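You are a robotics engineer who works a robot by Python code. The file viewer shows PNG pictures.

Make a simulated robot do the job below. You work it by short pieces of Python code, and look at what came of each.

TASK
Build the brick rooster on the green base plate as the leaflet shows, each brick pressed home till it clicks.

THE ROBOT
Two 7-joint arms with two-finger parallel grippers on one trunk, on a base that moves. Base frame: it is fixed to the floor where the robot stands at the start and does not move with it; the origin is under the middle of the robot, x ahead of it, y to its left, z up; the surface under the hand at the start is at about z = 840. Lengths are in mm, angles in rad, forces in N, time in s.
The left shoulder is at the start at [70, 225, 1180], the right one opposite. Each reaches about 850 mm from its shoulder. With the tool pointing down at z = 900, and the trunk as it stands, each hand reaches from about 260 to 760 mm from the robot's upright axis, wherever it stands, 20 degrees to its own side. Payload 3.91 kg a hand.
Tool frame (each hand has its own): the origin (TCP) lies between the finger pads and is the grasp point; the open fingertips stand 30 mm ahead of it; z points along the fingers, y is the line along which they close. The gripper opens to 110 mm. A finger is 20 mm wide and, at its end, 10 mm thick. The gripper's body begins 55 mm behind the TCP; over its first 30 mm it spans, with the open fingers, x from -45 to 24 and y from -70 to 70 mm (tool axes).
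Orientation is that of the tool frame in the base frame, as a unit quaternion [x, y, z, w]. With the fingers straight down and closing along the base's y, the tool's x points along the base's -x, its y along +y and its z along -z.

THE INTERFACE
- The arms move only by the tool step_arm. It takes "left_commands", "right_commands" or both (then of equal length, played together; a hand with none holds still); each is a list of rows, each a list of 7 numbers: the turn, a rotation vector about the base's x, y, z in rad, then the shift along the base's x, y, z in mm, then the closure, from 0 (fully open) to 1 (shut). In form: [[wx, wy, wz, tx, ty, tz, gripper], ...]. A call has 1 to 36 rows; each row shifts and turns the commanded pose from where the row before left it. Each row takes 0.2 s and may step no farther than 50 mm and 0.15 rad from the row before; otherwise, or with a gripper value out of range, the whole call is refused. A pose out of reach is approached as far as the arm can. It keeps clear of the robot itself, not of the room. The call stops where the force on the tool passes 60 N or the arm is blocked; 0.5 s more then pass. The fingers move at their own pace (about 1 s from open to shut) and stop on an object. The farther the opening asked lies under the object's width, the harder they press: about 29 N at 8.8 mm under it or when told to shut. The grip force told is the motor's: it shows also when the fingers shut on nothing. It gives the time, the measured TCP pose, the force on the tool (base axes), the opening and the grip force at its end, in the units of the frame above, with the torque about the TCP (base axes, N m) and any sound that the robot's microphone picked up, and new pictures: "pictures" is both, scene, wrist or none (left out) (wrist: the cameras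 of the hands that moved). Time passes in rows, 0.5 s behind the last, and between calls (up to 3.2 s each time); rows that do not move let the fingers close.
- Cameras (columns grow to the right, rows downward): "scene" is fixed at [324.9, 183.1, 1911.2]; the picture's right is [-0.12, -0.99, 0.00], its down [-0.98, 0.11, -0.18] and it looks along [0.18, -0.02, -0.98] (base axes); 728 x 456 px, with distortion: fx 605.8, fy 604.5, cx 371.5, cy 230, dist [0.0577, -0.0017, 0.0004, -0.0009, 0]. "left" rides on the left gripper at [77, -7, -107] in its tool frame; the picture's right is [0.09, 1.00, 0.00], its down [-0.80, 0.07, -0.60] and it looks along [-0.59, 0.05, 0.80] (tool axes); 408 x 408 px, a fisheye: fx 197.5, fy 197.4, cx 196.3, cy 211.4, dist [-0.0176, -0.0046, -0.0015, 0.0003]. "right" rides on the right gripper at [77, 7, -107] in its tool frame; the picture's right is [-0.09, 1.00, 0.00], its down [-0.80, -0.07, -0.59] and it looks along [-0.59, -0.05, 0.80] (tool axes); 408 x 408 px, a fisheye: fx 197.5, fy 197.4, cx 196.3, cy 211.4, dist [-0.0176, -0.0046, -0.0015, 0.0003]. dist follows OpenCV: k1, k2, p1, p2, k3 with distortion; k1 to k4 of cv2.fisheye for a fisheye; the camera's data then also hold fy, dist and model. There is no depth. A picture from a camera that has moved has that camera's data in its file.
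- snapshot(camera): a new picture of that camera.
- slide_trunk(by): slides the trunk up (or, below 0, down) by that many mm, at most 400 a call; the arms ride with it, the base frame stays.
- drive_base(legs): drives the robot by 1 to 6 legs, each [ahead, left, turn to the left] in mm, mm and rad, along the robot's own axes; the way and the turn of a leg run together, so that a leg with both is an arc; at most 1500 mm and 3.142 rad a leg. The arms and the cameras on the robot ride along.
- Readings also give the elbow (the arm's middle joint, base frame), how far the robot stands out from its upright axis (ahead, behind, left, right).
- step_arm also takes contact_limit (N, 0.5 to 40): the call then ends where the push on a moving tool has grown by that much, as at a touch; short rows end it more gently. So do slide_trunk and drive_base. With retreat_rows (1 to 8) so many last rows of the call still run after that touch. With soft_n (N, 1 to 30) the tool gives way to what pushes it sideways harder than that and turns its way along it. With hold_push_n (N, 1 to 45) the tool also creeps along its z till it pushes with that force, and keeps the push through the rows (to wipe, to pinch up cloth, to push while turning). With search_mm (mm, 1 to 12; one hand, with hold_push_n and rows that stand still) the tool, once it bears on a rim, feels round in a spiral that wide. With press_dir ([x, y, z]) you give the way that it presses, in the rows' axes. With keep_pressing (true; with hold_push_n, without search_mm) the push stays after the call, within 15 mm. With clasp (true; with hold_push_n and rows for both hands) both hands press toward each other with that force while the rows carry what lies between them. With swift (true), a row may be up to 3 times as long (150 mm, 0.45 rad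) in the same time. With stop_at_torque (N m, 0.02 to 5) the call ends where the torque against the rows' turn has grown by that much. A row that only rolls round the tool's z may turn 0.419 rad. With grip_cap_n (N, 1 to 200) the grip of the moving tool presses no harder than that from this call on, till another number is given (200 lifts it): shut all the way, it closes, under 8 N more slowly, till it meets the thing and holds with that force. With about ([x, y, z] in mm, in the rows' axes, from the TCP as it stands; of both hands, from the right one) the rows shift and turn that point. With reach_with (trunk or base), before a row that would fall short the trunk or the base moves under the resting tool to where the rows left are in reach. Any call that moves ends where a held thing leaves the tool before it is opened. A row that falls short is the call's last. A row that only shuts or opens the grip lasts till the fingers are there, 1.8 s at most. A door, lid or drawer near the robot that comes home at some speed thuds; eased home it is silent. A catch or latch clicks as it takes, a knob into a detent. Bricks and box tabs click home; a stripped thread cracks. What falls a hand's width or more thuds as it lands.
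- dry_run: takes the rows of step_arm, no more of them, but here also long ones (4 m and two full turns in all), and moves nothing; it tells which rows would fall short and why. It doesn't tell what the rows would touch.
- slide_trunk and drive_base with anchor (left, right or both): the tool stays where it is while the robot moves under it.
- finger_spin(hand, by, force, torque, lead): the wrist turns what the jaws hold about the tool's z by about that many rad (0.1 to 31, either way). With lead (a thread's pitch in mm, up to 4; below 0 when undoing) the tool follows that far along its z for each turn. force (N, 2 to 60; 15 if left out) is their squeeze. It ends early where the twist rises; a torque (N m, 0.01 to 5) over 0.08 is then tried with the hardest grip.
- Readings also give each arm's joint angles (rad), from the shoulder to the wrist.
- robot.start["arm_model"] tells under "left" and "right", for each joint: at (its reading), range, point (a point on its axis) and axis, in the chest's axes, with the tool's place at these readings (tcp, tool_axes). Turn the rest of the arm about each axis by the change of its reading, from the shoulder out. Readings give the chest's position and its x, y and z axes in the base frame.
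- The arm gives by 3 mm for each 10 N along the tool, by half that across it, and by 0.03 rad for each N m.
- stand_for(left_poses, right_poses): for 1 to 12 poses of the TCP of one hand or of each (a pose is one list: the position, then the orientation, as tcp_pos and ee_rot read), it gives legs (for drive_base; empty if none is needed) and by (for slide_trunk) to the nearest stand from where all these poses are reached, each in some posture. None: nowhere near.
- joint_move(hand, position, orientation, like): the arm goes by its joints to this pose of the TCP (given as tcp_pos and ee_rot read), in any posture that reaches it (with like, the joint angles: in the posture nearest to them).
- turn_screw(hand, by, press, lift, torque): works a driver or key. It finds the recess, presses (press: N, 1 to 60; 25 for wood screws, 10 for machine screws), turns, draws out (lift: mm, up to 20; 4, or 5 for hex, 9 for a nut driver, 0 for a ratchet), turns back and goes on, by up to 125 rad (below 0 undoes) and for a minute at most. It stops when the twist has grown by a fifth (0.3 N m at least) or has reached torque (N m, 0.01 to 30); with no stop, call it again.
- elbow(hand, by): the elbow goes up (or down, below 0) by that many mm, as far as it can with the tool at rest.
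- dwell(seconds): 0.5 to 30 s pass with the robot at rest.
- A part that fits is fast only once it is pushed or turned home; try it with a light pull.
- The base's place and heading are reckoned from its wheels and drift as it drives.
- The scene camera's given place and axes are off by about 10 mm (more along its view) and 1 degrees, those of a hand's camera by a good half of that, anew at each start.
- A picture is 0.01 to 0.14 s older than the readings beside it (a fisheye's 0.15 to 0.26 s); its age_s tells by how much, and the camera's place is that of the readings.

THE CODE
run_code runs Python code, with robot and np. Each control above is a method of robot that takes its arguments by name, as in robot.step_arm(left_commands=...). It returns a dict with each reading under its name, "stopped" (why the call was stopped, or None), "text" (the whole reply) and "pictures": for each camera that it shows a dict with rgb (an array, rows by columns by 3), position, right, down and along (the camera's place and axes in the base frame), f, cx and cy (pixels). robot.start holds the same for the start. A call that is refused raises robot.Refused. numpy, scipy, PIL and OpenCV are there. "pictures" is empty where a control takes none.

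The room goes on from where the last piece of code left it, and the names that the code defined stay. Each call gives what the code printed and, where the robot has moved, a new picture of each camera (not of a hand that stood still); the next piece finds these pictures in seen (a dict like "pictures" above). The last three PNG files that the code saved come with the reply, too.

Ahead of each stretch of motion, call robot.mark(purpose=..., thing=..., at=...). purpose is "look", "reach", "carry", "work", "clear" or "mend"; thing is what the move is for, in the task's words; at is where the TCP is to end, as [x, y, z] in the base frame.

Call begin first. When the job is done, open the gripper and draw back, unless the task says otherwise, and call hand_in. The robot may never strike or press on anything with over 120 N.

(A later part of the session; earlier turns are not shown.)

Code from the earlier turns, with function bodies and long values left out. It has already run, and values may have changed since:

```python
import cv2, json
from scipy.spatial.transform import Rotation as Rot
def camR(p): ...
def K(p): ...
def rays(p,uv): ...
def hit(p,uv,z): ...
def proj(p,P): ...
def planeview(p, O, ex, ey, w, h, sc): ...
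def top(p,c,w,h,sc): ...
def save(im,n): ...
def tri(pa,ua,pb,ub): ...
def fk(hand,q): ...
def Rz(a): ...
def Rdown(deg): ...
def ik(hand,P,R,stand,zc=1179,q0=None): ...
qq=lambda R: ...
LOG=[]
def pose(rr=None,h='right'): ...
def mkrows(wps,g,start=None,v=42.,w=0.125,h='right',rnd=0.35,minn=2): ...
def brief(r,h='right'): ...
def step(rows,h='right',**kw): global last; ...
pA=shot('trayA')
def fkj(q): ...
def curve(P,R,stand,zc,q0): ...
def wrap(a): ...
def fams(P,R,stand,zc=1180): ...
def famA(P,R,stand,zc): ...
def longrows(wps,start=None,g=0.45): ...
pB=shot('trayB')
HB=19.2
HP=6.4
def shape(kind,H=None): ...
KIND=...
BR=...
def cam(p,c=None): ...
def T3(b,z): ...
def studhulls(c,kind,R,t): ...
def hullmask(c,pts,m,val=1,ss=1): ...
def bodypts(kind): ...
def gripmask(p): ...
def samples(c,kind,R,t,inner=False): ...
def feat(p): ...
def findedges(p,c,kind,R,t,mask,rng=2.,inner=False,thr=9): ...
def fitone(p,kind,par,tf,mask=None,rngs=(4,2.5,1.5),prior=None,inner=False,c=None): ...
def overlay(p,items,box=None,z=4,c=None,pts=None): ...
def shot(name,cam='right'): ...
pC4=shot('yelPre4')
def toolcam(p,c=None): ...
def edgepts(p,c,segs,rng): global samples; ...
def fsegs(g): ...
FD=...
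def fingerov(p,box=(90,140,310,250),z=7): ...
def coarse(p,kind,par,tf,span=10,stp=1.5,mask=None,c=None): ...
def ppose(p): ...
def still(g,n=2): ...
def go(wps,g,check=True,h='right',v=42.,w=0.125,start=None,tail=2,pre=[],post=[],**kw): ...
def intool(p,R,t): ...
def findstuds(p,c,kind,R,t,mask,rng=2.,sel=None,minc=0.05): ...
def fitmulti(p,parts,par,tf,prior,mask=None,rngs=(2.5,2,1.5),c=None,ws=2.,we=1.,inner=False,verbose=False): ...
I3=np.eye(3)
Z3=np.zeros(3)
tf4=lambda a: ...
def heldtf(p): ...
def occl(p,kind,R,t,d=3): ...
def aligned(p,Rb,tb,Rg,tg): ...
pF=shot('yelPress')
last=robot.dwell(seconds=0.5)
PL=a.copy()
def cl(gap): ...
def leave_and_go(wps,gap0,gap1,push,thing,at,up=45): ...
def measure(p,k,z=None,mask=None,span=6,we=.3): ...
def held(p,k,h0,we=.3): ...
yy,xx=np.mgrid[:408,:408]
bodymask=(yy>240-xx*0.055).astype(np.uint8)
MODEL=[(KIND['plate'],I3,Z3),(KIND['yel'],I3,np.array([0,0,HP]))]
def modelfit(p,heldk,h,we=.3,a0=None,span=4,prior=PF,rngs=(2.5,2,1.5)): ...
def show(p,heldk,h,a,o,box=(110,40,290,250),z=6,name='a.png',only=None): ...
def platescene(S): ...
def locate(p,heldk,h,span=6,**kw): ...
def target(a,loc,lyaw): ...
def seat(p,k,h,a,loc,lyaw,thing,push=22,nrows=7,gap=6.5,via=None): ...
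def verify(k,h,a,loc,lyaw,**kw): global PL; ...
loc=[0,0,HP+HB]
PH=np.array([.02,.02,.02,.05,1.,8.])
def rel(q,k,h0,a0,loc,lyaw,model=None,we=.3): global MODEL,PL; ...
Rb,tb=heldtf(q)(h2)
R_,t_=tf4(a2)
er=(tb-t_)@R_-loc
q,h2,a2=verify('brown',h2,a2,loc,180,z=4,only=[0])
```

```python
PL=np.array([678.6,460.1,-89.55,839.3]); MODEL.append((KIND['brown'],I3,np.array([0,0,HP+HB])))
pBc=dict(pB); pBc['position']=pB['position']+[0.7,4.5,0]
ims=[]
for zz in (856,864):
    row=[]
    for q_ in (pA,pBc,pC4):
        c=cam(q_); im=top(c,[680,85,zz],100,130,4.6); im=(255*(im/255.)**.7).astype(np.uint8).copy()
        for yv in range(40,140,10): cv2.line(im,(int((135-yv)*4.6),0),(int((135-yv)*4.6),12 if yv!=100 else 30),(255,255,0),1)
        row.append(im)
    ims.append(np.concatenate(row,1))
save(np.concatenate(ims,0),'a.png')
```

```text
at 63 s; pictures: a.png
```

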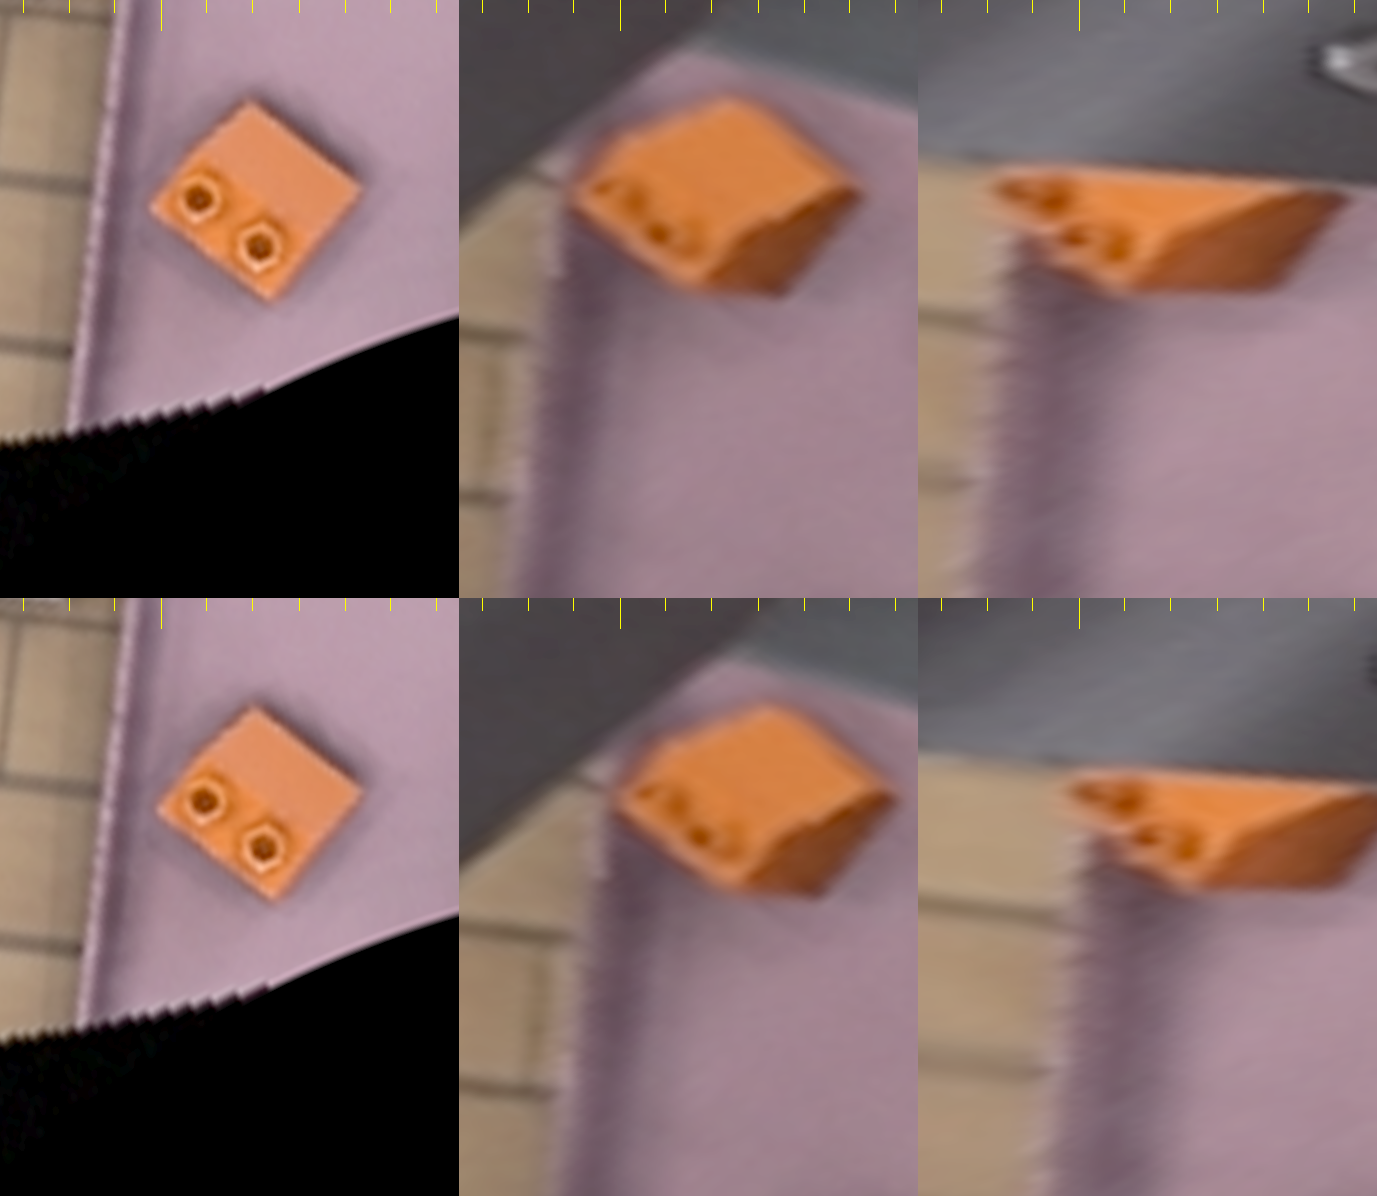

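```python
def leave_and_go(wps,gap0,gap1,thing,at,up=45,tail=3):
    """ease the push, open, rise, then fly on"""
    P,R=pose(); push=max(0,last['right_ft_force'][2]); g0=cl(gap0)
    pre=[[0,0,0,0,0,float(0.43*push),1],[0,0,0,0,0,0,g0]]
    rows=mkrows([(P+[0,0,up],R)]+wps,g0,start=(P,R))
    for i,rw in enumerate(rows): rw[6]=g0+(cl(gap1)-g0)*float(i>=4)
    rows=pre+rows+still(cl(gap1),tail)
    t=robot.dry_run(right_commands=rows)['text']
    if 'every row is in reach' not in t: raise RuntimeError(t)
    robot.mark(purpose="clear",thing=thing[0],at=list(map(float,P)))
    robot.step_arm(right_commands=pre)
    robot.mark(purpose="reach",thing=thing[1],at=list(map(float,at)))
    return step(rows[2:])
def graspat(a,off,yaw): return np.array([a[0],a[1],0])+Rz(np.radians(a[2]))@np.array([off[0],off[1],0])
b=BR['osl2']; yaw=b[2]+180; G=graspat(b,(-5,-1.5),yaw)
leave_and_go([([680,250,955],Rdown(115)),(G+[0,0,950],Rdown(yaw)),(G+[0,0,912],Rdown(yaw))],46,40,("brown 2x6 brick","orange slope brick"),G+[0,0,884],up=45)
pJ=shot('osl2Pre'); ZT=846.
res={k:measure(pJ,k,we=.6) for k in('osl2','black','redS','blue','grayF')}
save(overlay(pJ,[(KIND[k],*tf4(a)) for k,a in res.items() if a is not None],(100,80,408,250),5),'a.png')
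```

```text
t 67.8 P [696.4  81.4 910.4] yaw,pitch,roll [141.93  -0.36   0.37] F [-0.1, 0.9, -0.2] T [-0.01, 0.03, 0.01] gap 40.4 gf 0.0 stop None
   q [1.698, 1.297, -2.185, 1.557, -1.082, 0.044, -0.124] chest [99.9, 282.6, 1310.2]
   | right joints allow a turn about the tool's z of: [3.142, -2.967]
osl2 [701.73  78.68 -37.82] -> [702.51  79.62 -37.5  845.87] ne 75 med 0.12 bias -0.05 ns 2 med 0.15 mean [ 0.   -0.09]
black [677.58   2.88 169.05] -> [678.09   4.05 170.39 848.7 ] ne 70 med 0.43 bias 0.05 ns 2 med 0.34 mean [0.08 0.85]
redS [580.23  66.97 -98.23] -> [581.83  62.51 -97.32 846.06] ne 14 med 0.09 bias -0.02 ns 0 med 0.00 mean 
blue [523.63 107.18  17.63] -> None None
grayF [751.   -64.94   6.58] -> [750.56 -62.84   8.15 844.95] ne 36 med 0.14 bias -0.00 ns 0 med 0.00 mean
at 68 s; pictures: scene, right, a.png
```

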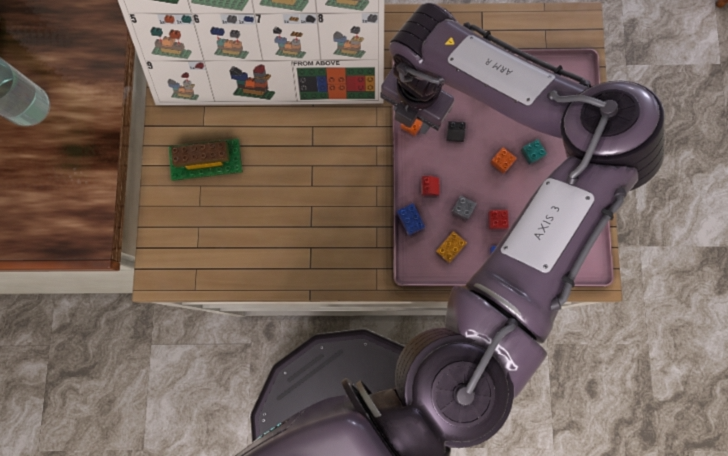

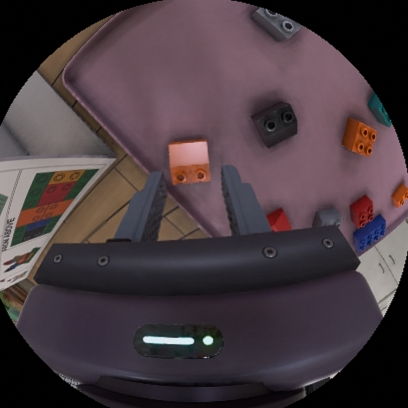

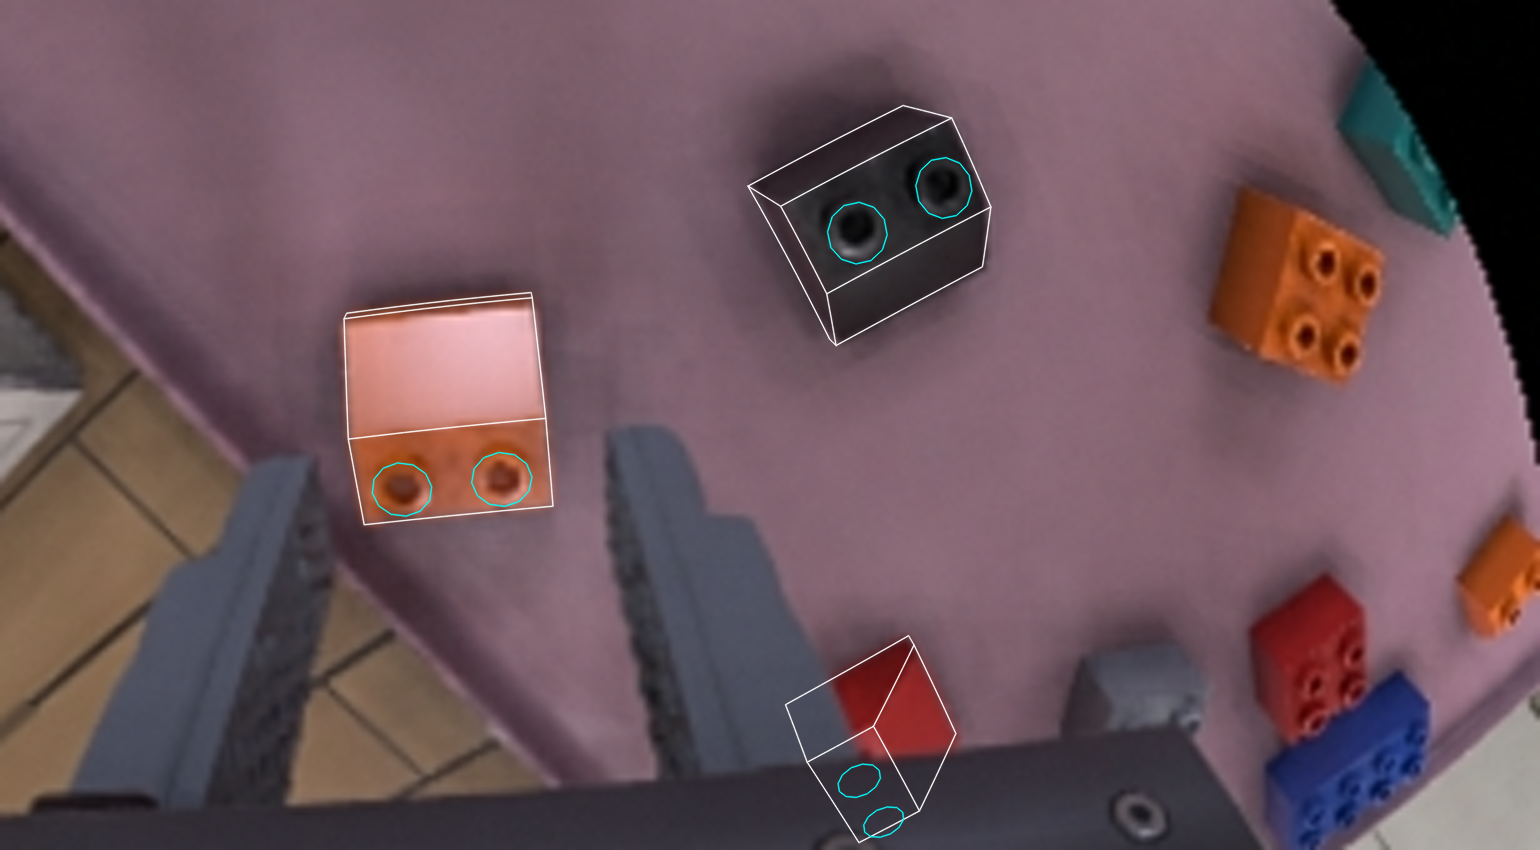

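```python
LIP=5.5
a=res['osl2']; yaw=a[2]+180; G=graspat(a,(-5,-1.5),yaw)
def footprint(p,G,yaw,gap,z=856,sc=8):
    im=top(cam(p),[G[0],G[1],z],110,110,sc); im=(255*(im/255.)**.7).astype(np.uint8).copy()
    for s in(1,-1):
        pts=np.array([(x,s*y,0) for x,y in((-10,gap/2),(10,gap/2),(10,gap/2+10),(-10,gap/2+10))])@Rz(np.radians(yaw)).T
        cv2.polylines(im,[np.round(np.c_[55-pts[:,1],55-pts[:,0]]*sc).astype(np.int32)],True,(0,255,0),1)
    return im
save(footprint(pJ,G,yaw,40.4),'a.png')
```

```text
at 68 s; pictures: a.png
```

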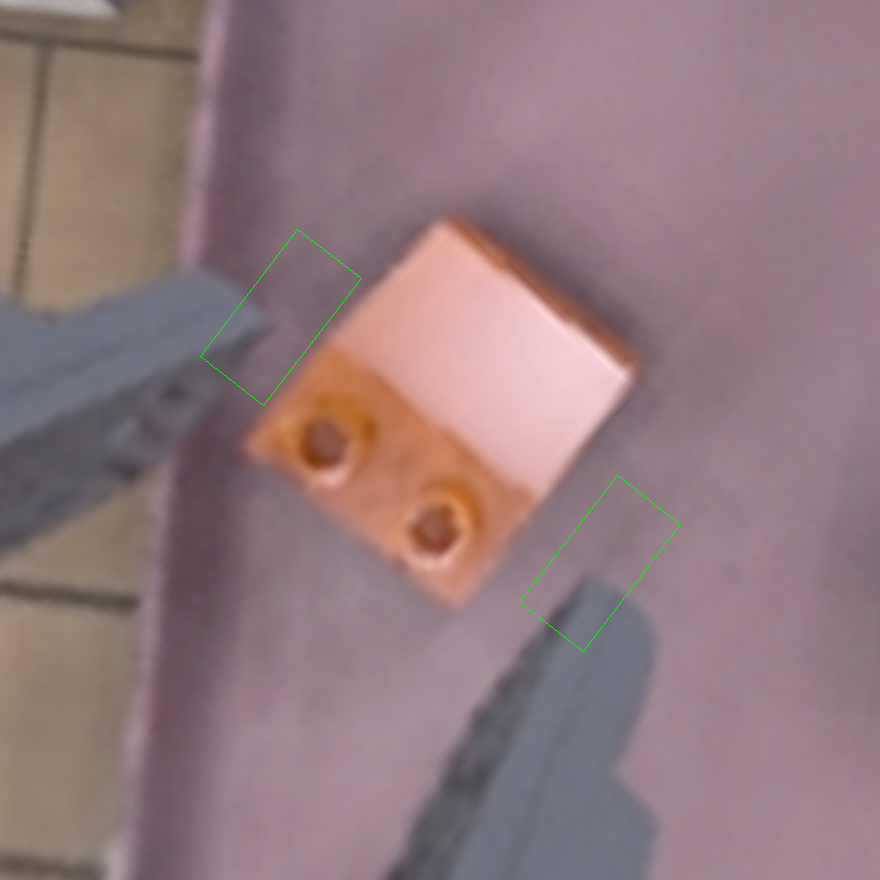

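```python
def pick(p,k,a,off,rel,gap,tip,**kw):
    """rel: tool yaw minus brick yaw; tip: fingertips above the brick's bottom"""
    yaw=a[2]+rel; G=graspat(a,off,yaw)+[0,0,a[3]+30+tip]
    go([(G,Rdown(yaw))],cl(gap),start=ppose(p),v=12,tail=1,post=still(1,1),**kw)
    q=shot(k+'Grip'); t0=Rdown(yaw).T@(np.array([a[0],a[1],a[3]])-G)
    h=held(q,k,[t0[0],0,-rel,t0[2],0,0],we=.6); return q,h
def carry(q,k,h,loc,lyaw,thing,hov=9.,off=(0,0),rise=60,mid=None,over=40):
    P,R=ppose(q); Rb,tb=heldtf(q)([h[0],h[1],h[2],h[3],0,0])
    Pg,Rg=aligned(q,Rb,tb,*target(PL,np.array(loc,float)+[off[0],off[1],0],lyaw))
    robot.mark(purpose="carry",thing=thing,at=list(map(float,Pg)))
    wps=[(P+[0,0,rise],R)]+([] if mid is None else mid)+[(Pg+[0,0,over],Rg),(Pg+[0,0,hov+8],Rg)]
    go(wps,1,start=(P,R),tail=0,post=[[0,0,0,0,0,-5,1],[0,0,0,0,0,-3,1]]+still(1,3))
def relm(k,h,loc,lyaw,span=6,we=.4,**kw):
    q=shot(k+'Hover'); h2=held(q,k,list(h[:4])+[0,0],we=.6); a2,o=locate(q,k,h2,span=span,we=we)
    Rb,tb=heldtf(q)(h2); R,t=tf4(a2); er=(tb-t)@R-loc
    print('== brick minus target in plate frame',er,Rot.from_matrix((R@Rz(np.radians(lyaw))).T@Rb).as_euler('ZYX',degrees=True))
    show(q,k,h2,a2,o,**kw); return q,h2,a2,er
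q,h=pick(pJ,'osl2',a,(-5,-1.2),180,40.4,7.5)
assert 28<last['right_finger_gap']<33
loc=[0,16,HP+2*HB]
carry(q,'osl2',h,loc,90,"orange slope brick")
q,h,a,er=relm('osl2',h,loc,90,box=(100,90,290,250),z=4)
```

```text
t 69.6 P [698.7  82.9 886.4] yaw,pitch,roll [142.44   0.18  -0.54] F [1.5, 0.3, 7.2] T [0.15, -0.04, 0.0] gap 30.5 gf 28.3 stop None
   q [1.618, 1.271, -2.166, 1.524, -1.012, 0.037, -0.134] chest [99.9, 282.9, 1307.0]
   | right joints allow a turn about the tool's z of: [3.142, -2.967]
held [   3.77   -0.08 -179.64   41.37   -0.07    0.  ] ne 88 med 0.18 bias 0.01 ns 0 med 0.00 mean 
t 74.0 P [688.5 459.9 930. ] yaw,pitch,roll [-179.89   -0.      0.34] F [0.0, 0.0, 0.8] T [0.08, 0.04, 0.02] gap 30.5 gf 29.0 stop None
   q [1.538, 0.246, -1.993, 0.955, -1.196, 0.215, -0.293] chest [101.5, 285.3, 1312.3]
   | right joints allow a turn about the tool's z of: [3.491, -2.967]
held [   6.38    0.03 -179.78   40.88   -0.5    -0.  ] ne 107 med 0.17 bias -0.02 ns 2 med 0.20 mean [ 0.08 -0.28]
model [679.68 461.64 -89.14 839.92] ne 187 med 0.29 bias -0.14 ns 4 med 0.30 mean [-0.05  0.13]
model [679.68 461.65 -89.13 839.94] ne 185 med 0.30 bias -0.16 ns 4 med 0.31 mean [-0.05  0.14]
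== brick minus target in plate frame [ 1.35 -0.59  4.89] [-0.67 -0.54 -0.3 ]
at 74 s; pictures: scene, right, a.png
```

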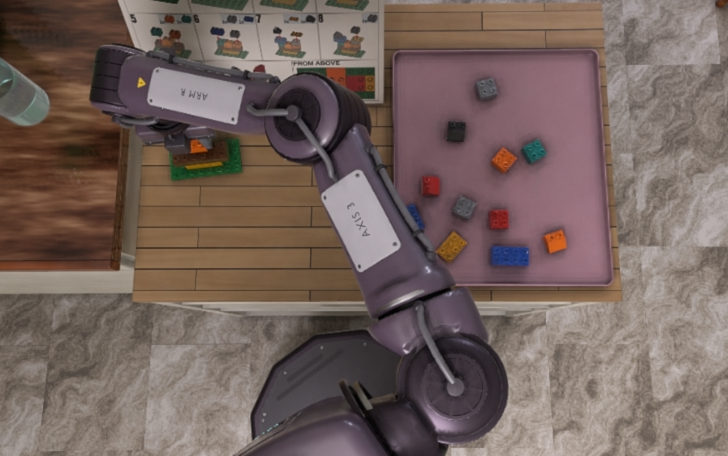

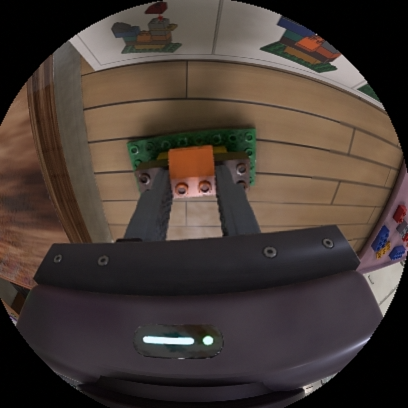

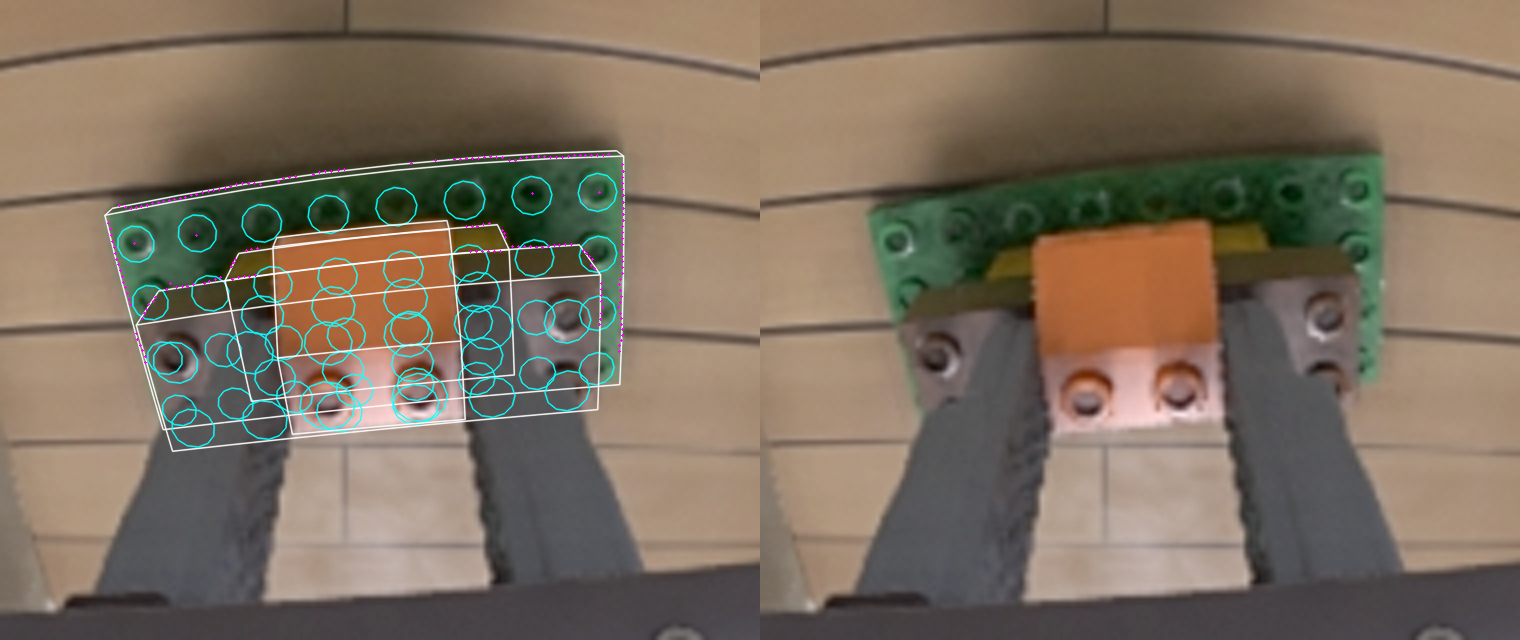

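```python
def held(p,k,h0,we=.5,inner=False,draw=None,pitch=1.):
    pr=PH.copy(); pr[4]=pitch
    h,o=fitmulti(p,[(KIND[k],I3,Z3,None)],h0,heldtf(p),pr,mask=bodymask,we=we,rngs=(3,2,1.5),inner=inner)
    h,o=fitmulti(p,[(KIND[k],I3,Z3,None)],list(h[:4])+[0,0],heldtf(p),pr,mask=bodymask,we=we,rngs=(2.5,2,1.5),inner=inner)
    print('held',h,o['txt'])
    if draw: 
        im=overlay(p,[(KIND[k],*heldtf(p)(h))],(145,125,245,225),8,pts=np.r_[o['UE'],o['US']]); draw.append((255*(im/255.)**.75).astype(np.uint8))
    return h
qg=LOG[-2]; D=[None]
for qq_ in (qg,q):
    for inner in(False,True):
        hh=held(qq_,'osl2',h,inner=inner,pitch=4,draw=D if inner else None)
save(np.concatenate(D[1:],1),'a.png')
```

```text
held [   6.1    -0.04 -179.63   41.72   -0.02   -0.  ] ne 107 med 0.14 bias -0.01 ns 2 med 0.04 mean [-0.01 -0.15]
held [   5.59   -0.1  -179.63   42.68    0.01    0.  ] ne 152 med 0.36 bias -0.13 ns 2 med 0.12 mean [-0.01 -0.2 ]
held [   6.36    0.04 -179.77   40.7    -0.03   -0.  ] ne 108 med 0.19 bias -0.06 ns 2 med 0.20 mean [ 0.07 -0.32]
held [   6.33    0.04 -179.82   40.62   -0.04   -0.  ] ne 140 med 0.22 bias 0.00 ns 2 med 0.15 mean [ 0.06 -0.22]
at 74 s; pictures: a.png
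```

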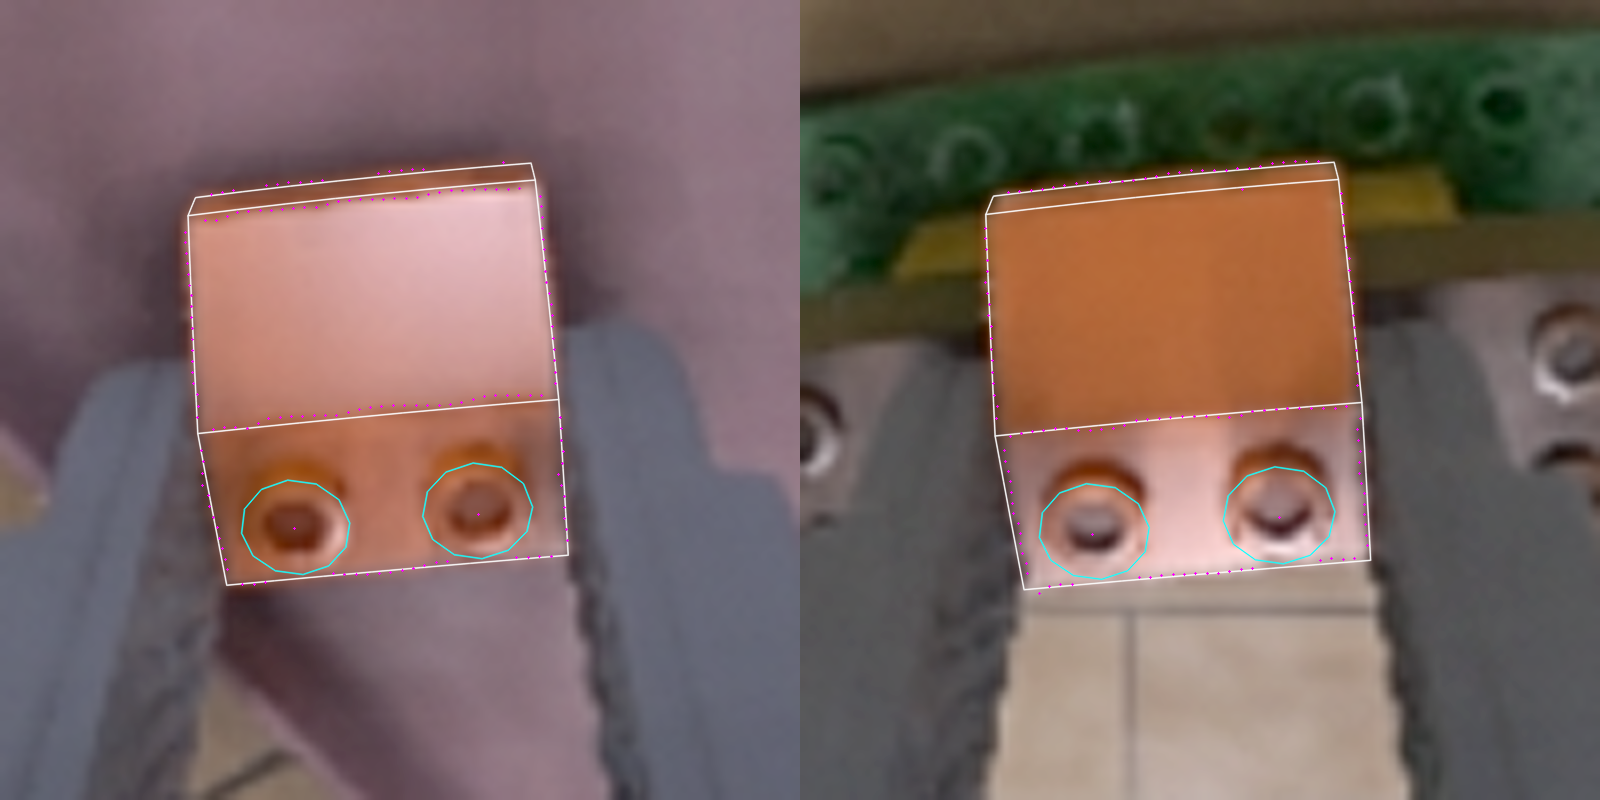

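```python
LIP=7.
tc=toolcam(pC4)
for uv in ([262,183.6],[252,182],[285,227],[243,165]):
    d=rays(tc,uv)[0]; print(tc['position']+d*(10-tc['position'][0])/d[0]-[0,27.4,0])
def gripmask(p):
    m=np.zeros(p['rgb'].shape[:2],np.uint8)
    if p['model']!='fisheye': return m
    m[np.hypot(xx-p['cx'],yy-p['cy'])>205]=1
    if p.get('hand','right')=='right':
        m[(yy>243-xx*0.055)]=1
        g=p['gap']/2+FD; c=toolcam(p)
        for s in (1,-1):
            for pts in ([(x,s*y,z) for x in(-10,10) for y in(g,g+9.5) for z in(30,10,-10,-30,-50)],[(x,s*y,z) for x in(-10,10) for y in(g,g+14.5) for z in(8,-10,-30,-50)]):
                hullmask(c,np.array(pts),m)
        m=cv2.dilate(m,np.ones((3,3),np.uint8))
    return m
h=held(q,'osl2',h,inner=True,pitch=4)
for we in(.4,.15):
    a,o=modelfit(q,'osl2',h,we=we,a0=a); Rb,tb=heldtf(q)(h); R,t=tf4(a); print((tb-t)@R-loc, o['XS'].tolist(), proj(cam(q),o['XS']@R.T+t)-o['US'])
show(q,'osl2',h,a,o,box=(115,115,270,210),z=5,only=[2])
im=q['rgb'].copy(); im[gripmask(q)>0,0]=200; save(cv2.resize(im[120:250,100:290],None,fx=6,fy=6,interpolation=cv2.INTER_NEAREST),'b.png')
```

```text
[10.   14.93 -1.95]
[10.    9.4   0.72]
[ 10.    14.49 -41.27]
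[10.    9.46 27.03]
held [   6.31    0.06 -179.88   40.73   -0.04   -0.  ] ne 152 med 0.20 bias -0.01 ns 2 med 0.17 mean [ 0.07 -0.27]
model [679.75 461.64 -89.12 840.1 ] ne 212 med 0.33 bias -0.18 ns 5 med 0.29 mean [-0.18  0.11]
[ 1.37 -0.74  4.88] [[-56.0, 24.0, 10.9], [-40.0, 24.0, 10.9], [40.0, 24.0, 10.9], [56.0, 24.0, 10.9], [40.0, 8.0, 49.3]] [[ 0.14  0.33]
 [ 0.25 -0.43]
 [-0.14  0.49]
 [-0.49  0.08]
 [-0.68  0.09]]
model [680.09 461.47 -89.06 840.87] ne 207 med 0.49 bias -0.43 ns 5 med 0.14 mean [-0.04  0.01]
[ 1.21 -1.08  4.11] [[-56.0, 24.0, 10.9], [-40.0, 24.0, 10.9], [40.0, 24.0, 10.9], [56.0, 24.0, 10.9], [40.0, 8.0, 49.3]] [[-0.01  0.29]
 [ 0.13 -0.48]
 [ 0.14  0.31]
 [-0.14 -0.11]
 [-0.3   0.05]]
at 74 s; pictures: a.png, b.png
```

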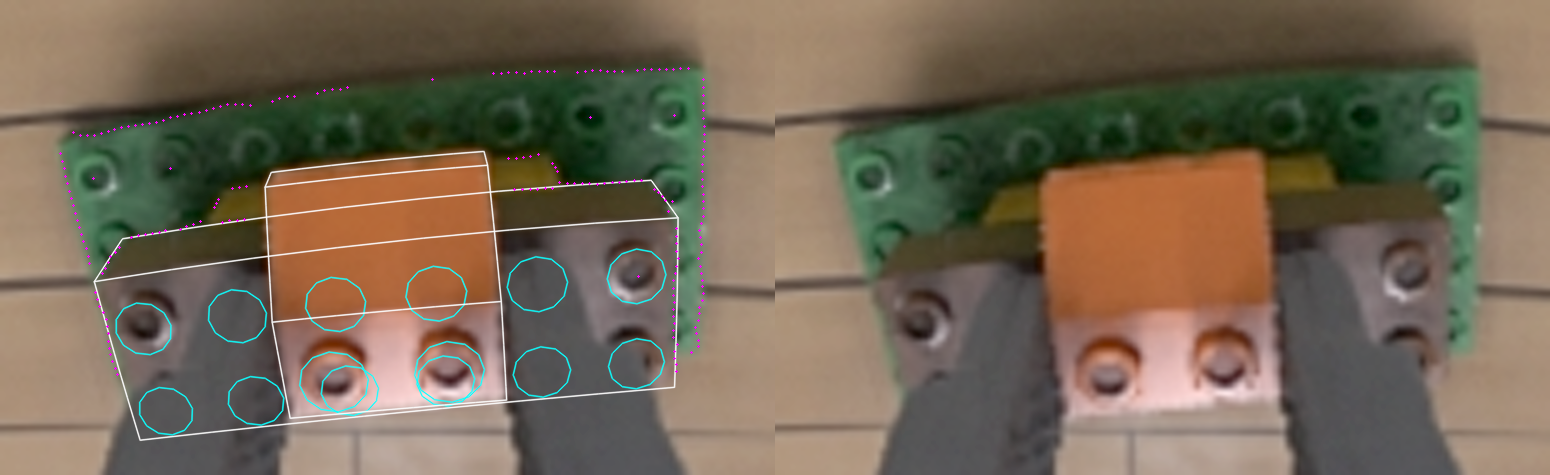

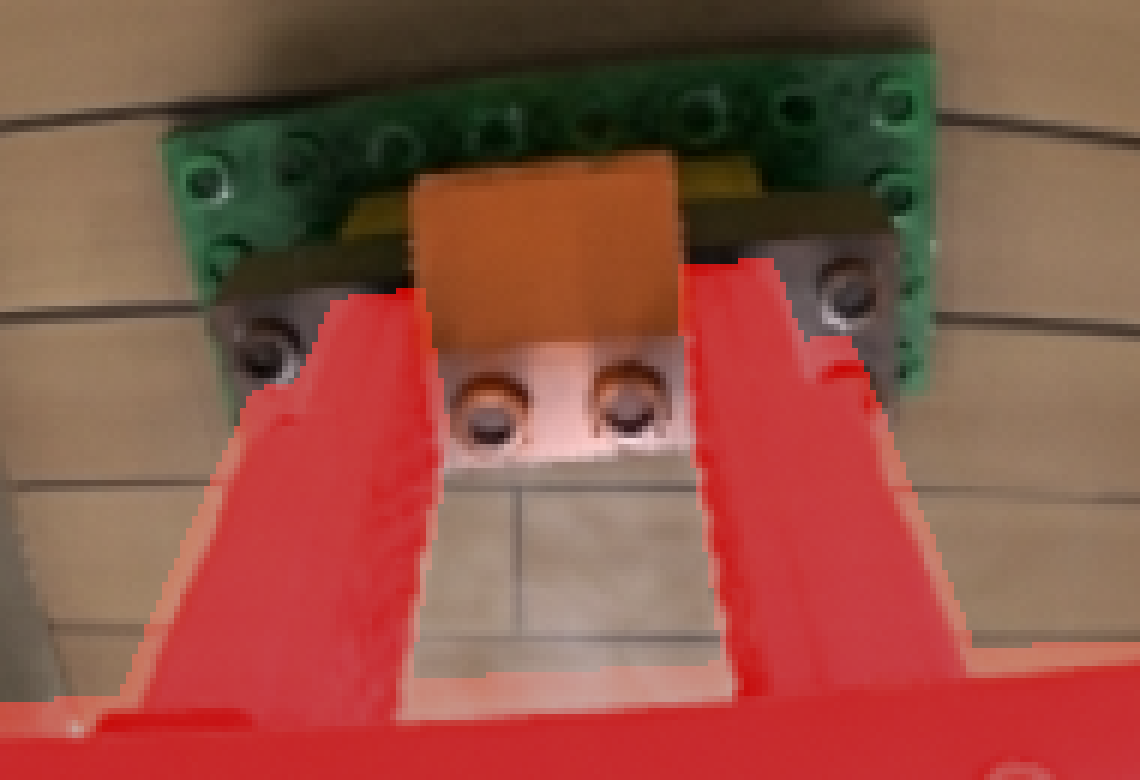

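```python
def gripmask(p):
    m=np.zeros(p['rgb'].shape[:2],np.uint8)
    if p['model']!='fisheye': return m
    m[np.hypot(xx-p['cx'],yy-p['cy'])>205]=1
    if p.get('hand','right')=='right':
        m[(yy>243-xx*0.055)]=1
        g=p['gap']/2+FD; c=toolcam(p)
        for s in (1,-1):
            for pts in ([(x,s*y,z) for x in(-10,10) for y in(g,g+8.3) for z in(30,10,-10,-30,-50)],[(x,s*y,z) for x in(-10,10) for y in(g,g+13.7) for z in(1,-10,-30,-50)]):
                hullmask(c,np.array(pts),m)
        m=cv2.dilate(m,np.ones((3,3),np.uint8))
    return m
def relm(k,h,loc,lyaw,span=6,we=.3,inner=False,**kw):
    q=shot(k+'Hover'); h2=held(q,k,list(h[:4])+[0,0],we=.5,inner=inner,pitch=3); a2,o=locate(q,k,h2,span=span,we=we)
    Rb,tb=heldtf(q)(h2); R,t=tf4(a2); er=(tb-t)@R-loc
    print('== brick minus target in plate frame',er,Rot.from_matrix((R@Rz(np.radians(lyaw))).T@Rb).as_euler('ZYX',degrees=True))
    show(q,k,h2,a2,o,**kw); return q,h2,a2,er
def correct(q,h,a,loc,lyaw,gap=6.,off=(0,0),tail=2):
    Rb,tb=heldtf(q)([h[0],h[1],h[2],h[3],0,0]); P,R=ppose(q)
    Pg,Rg=aligned(q,Rb,tb,*target(a,np.array(loc,float)+[off[0],off[1],gap],lyaw))
    w=Rot.from_matrix(Rg@R.T).as_rotvec(); w[:2]*=.5; d=Pg-P
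    print('shift',d,'turn',np.degrees(w)); assert np.linalg.norm(d[:2])<7 and np.linalg.norm(w)<.08
    step([[float(x) for x in np.r_[w,d,1]]]+still(1,tail)); return Pg-[0,0,gap]
def press(thing,Pg,push=20,n=7):
    robot.mark(purpose="work",thing=thing,at=list(map(float,Pg)))
    return step(still(1,n),hold_push_n=push)
a,o=modelfit(q,'osl2',h,we=.3,a0=a); PL=a.copy()
Pg=correct(q,h,a,loc,90,gap=6)
VB=dict(box=(110,105,280,220),z=4.5)
VB=dict(box=(110,105,280,220),z=4)
q,h,a,er=relm('osl2',h,loc,90,span=2,inner=True,only=[2],**VB)
if np.hypot(*er[:2])<0.8:
    press("orange slope brick",Pg,16)
    q,h,a,er=relm('osl2',h,loc,90,span=2,inner=True,only=[2],**VB)
```

```text
model [679.92 461.65 -89.18 840.38] ne 212 med 0.40 bias -0.24 ns 6 med 0.16 mean [-0.12  0.05]
shift [0.92 1.08 1.41] turn [0.15 0.02 0.72]
t 74.9 P [690.6 460.2 931. ] yaw,pitch,roll [-179.08   -0.12    0.69] F [-0.1, 0.8, 0.4] T [0.02, -0.02, 0.02] gap 30.5 gf 29.2 stop None
   q [1.539, 0.23, -2.004, 0.93, -1.201, 0.229, -0.318] chest [101.7, 285.1, 1312.2]
   | right joints allow a turn about the tool's z of: [3.491, -2.967]
held [   6.58    0.12 -179.8    39.8    -0.01   -0.  ] ne 148 med 0.31 bias -0.05 ns 2 med 0.10 mean [ 0.05 -0.04]
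model [678.24 461.28 -89.24 840.4 ] ne 194 med 0.45 bias -0.31 ns 6 med 0.18 mean [-0.02 -0.02]
model [678.24 461.28 -89.24 840.4 ] ne 193 med 0.45 bias -0.32 ns 6 med 0.18 mean [-0.02 -0.02]
== brick minus target in plate frame [1.97 0.91 5.64] [ 0.25  0.24 -0.8 ]
at 75 s; pictures: scene, a.png
```

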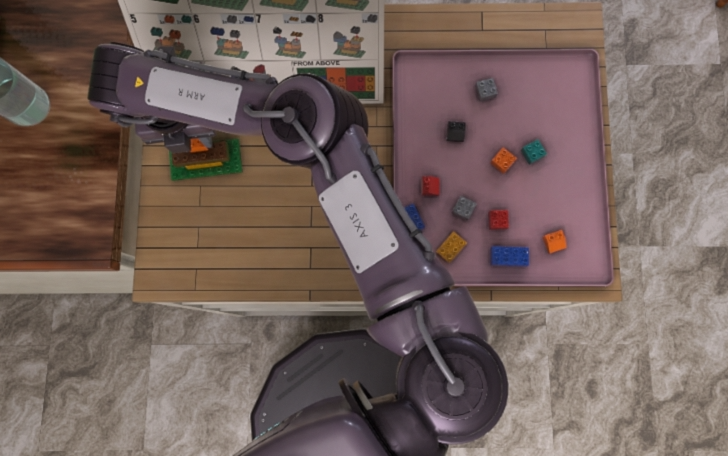

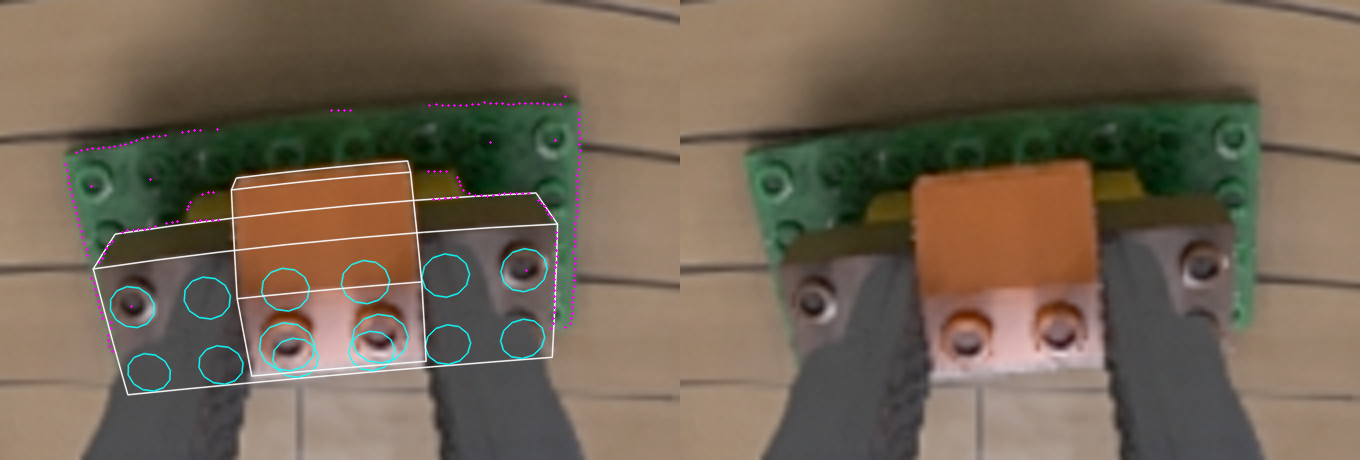

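```python
Pg=correct(q,h,a,loc,90,gap=5.8,tail=3)
q,h,a,er=relm('osl2',h,loc,90,span=2,inner=True,only=[2],**VB)
if np.hypot(*er[:2])<0.9:
    press("orange slope brick",Pg,16)
    q,h,a,er=relm('osl2',h,loc,90,span=2,inner=True,only=[2],**VB)
```

```text
shift [-1.1   1.44  0.14] turn [ 0.4  -0.12 -0.26]
t 75.8 P [689.3 461.3 931.5] yaw,pitch,roll [-179.54   -0.12    0.34] F [0.6, 0.3, 0.3] T [-0.01, 0.02, 0.0] gap 30.5 gf 29.1 stop None
   q [1.539, 0.241, -1.995, 0.946, -1.199, 0.22, -0.302] chest [101.7, 285.3, 1312.2]
   | right joints allow a turn about the tool's z of: [3.491, -2.967]
held [   6.22    0.06 -179.81   41.02   -0.09   -0.  ] ne 151 med 0.24 bias 0.01 ns 2 med 0.23 mean [ 0.05 -0.28]
model [681.75 460.12 -89.08 840.49] ne 200 med 0.33 bias -0.27 ns 6 med 0.20 mean [ 0.02 -0.02]
model [681.75 460.12 -89.08 840.49] ne 199 med 0.33 bias -0.27 ns 6 med 0.20 mean [ 0.02 -0.02]
== brick minus target in plate frame [ 0.62 -0.69  5.9 ] [-0.39  0.04 -0.34]
at 76 s; pictures: scene, a.png
```

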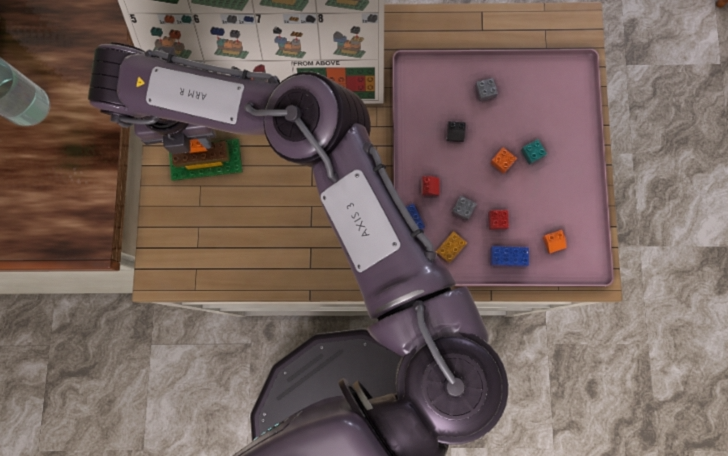

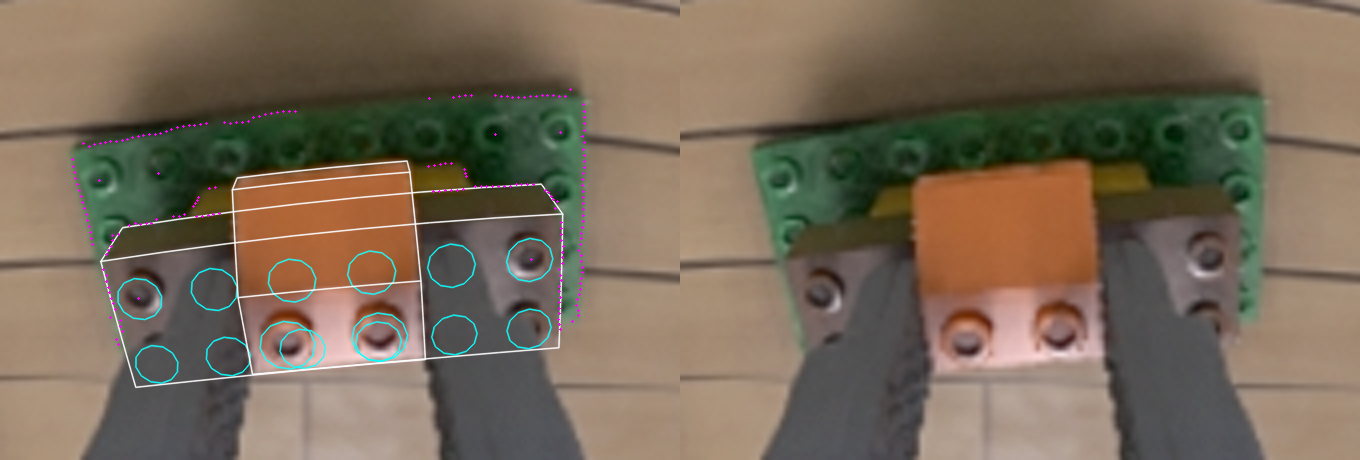

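```python
def press(thing,Pg,push=20,n=7,er=(0,0),gain=.8):
    d=-gain*Rz(np.radians(PL[2]))@np.array([er[0],er[1],0.])
    robot.mark(purpose="work",thing=thing,at=list(map(float,Pg)))
    return step([[0,0,0,float(d[0]),float(d[1]),0,1]]+still(1,n-1),hold_push_n=push)
press("orange slope brick",Pg,16,er=(.62,-.4))
q,h,a,er=relm('osl2',h,loc,90,span=2,inner=True,only=[2],**VB)
```

```text
t 77.4 P [689.2 461.1 931.7] yaw,pitch,roll [-179.66   -0.      0.11] F [-0.7, -3.0, 15.5] T [0.06, 0.04, 0.02] gap 30.5 gf 28.9 stop None
   q [1.532, 0.232, -1.997, 0.923, -1.194, 0.227, -0.312] chest [99.7, 284.5, 1312.5]
   | right joints allow a turn about the tool's z of: [3.491, -2.967]
held [   6.43    0.13 -179.93   40.15   -0.04   -0.  ] ne 153 med 0.24 bias -0.04 ns 2 med 0.13 mean [ 0.06 -0.15]
model [679.45 462.19 -89.17 840.5 ] ne 195 med 0.39 bias -0.34 ns 6 med 0.17 mean [0.03 0.03]
model [679.45 462.19 -89.17 840.5 ] ne 195 med 0.39 bias -0.34 ns 6 med 0.17 mean [0.03 0.03]
== brick minus target in plate frame [ 0.97 -0.07  5.05] [-0.41  0.04  0.  ]
at 77 s; pictures: scene, a.png
```

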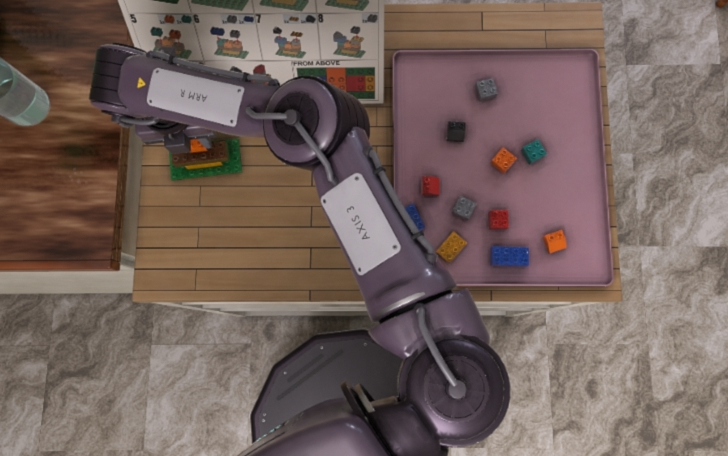

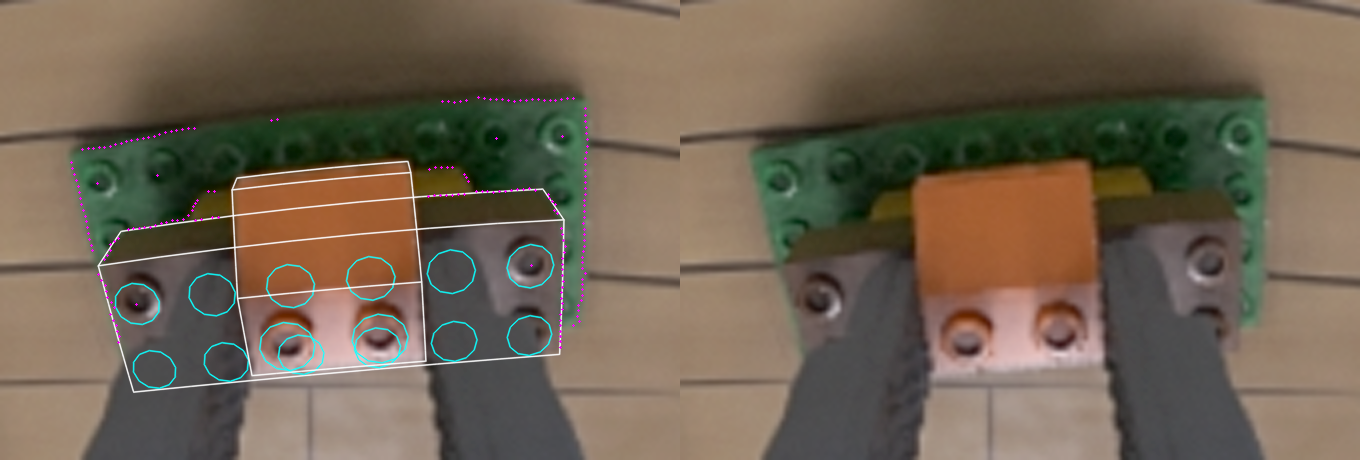

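```python
robot.mark(purpose="mend",thing="orange slope brick",at=[689.3,462,930])
step([[0,0,0,0,0,4.5,1],[0,0,0,0,.4,0,1],[0,0,0,0,.4,0,1]]+still(1,2),hold_push_n=3)
q,h,a,er=relm('osl2',h,loc,90,span=2,inner=True,only=[2],**VB)
```

```text
t 78.7 P [690.8 462.  929.2] yaw,pitch,roll [-179.54   -0.12    0.34] F [0.3, 0.4, 3.2] T [0.0, -0.03, -0.01] gap 30.5 gf 28.9 stop None
   q [1.532, 0.23, -1.997, 0.929, -1.196, 0.222, -0.307] chest [102.4, 284.1, 1312.8]
   | right joints allow a turn about the tool's z of: [3.491, -2.967]
held [   6.47    0.13 -179.88   40.18   -0.04   -0.  ] ne 149 med 0.27 bias -0.02 ns 2 med 0.15 mean [ 0.02 -0.11]
model [680.22 461.81 -89.16 840.32] ne 198 med 0.42 bias -0.37 ns 6 med 0.31 mean [-0.05  0.07]
model [680.22 461.81 -89.16 840.31] ne 193 med 0.44 bias -0.37 ns 6 med 0.30 mean [-0.05  0.08]
== brick minus target in plate frame [0.1  0.16 3.65] [-0.34 -0.06 -0.26]
at 79 s; pictures: scene, a.png
```

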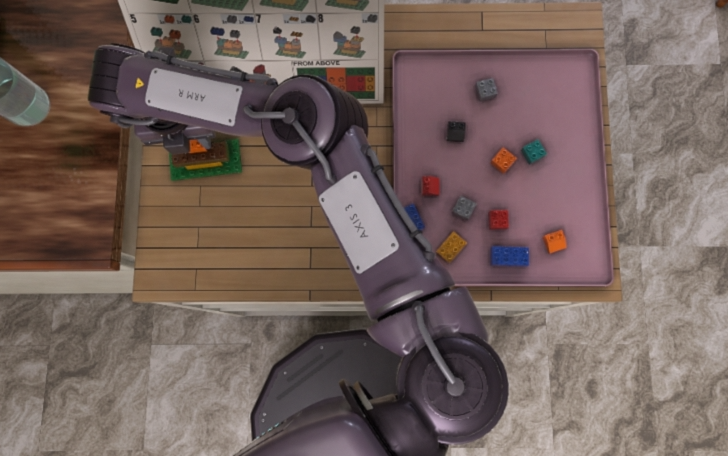

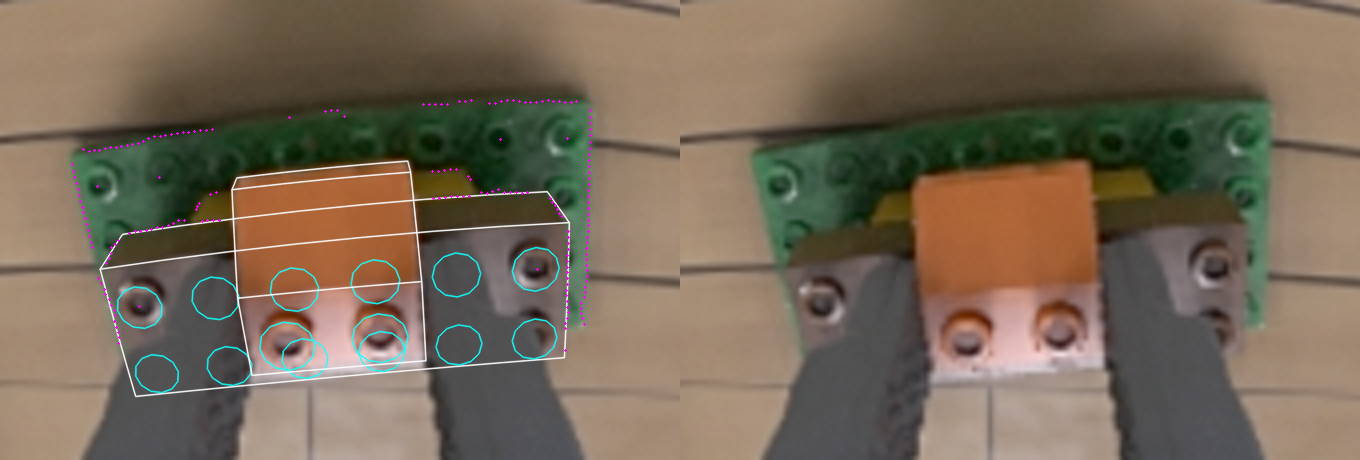

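```python
press("orange slope brick",Pg,16,n=6)
q,h,a,er=relm('osl2',h,loc,90,span=2,inner=True,only=[2],**VB)
```

```text
t 80.1 P [690.1 462.1 926. ] yaw,pitch,roll [-179.54   -0.11   -0.  ] F [-1.5, -2.2, 16.4] T [0.1, 0.07, 0.01] gap 30.5 gf 28.9 stop None
   q [1.522, 0.225, -1.998, 0.909, -1.185, 0.225, -0.318] chest [96.8, 284.3, 1312.2]
   | right joints allow a turn about the tool's z of: [3.665, -2.967]
   | heard: click
held [   6.2     0.09 -180.     41.14   -0.09   -0.  ] ne 150 med 0.24 bias 0.03 ns 2 med 0.23 mean [ 0.03 -0.33]
model [679.44 461.55 -89.26 839.54] ne 225 med 0.31 bias -0.25 ns 6 med 0.09 mean [-0.12  0.04]
model [679.43 461.55 -89.26 839.54] ne 224 med 0.31 bias -0.25 ns 6 med 0.09 mean [-0.12  0.04]
== brick minus target in plate frame [0.01 0.06 0.16] [-0.43 -0.06  0.04]
at 80 s; pictures: scene, a.png
```

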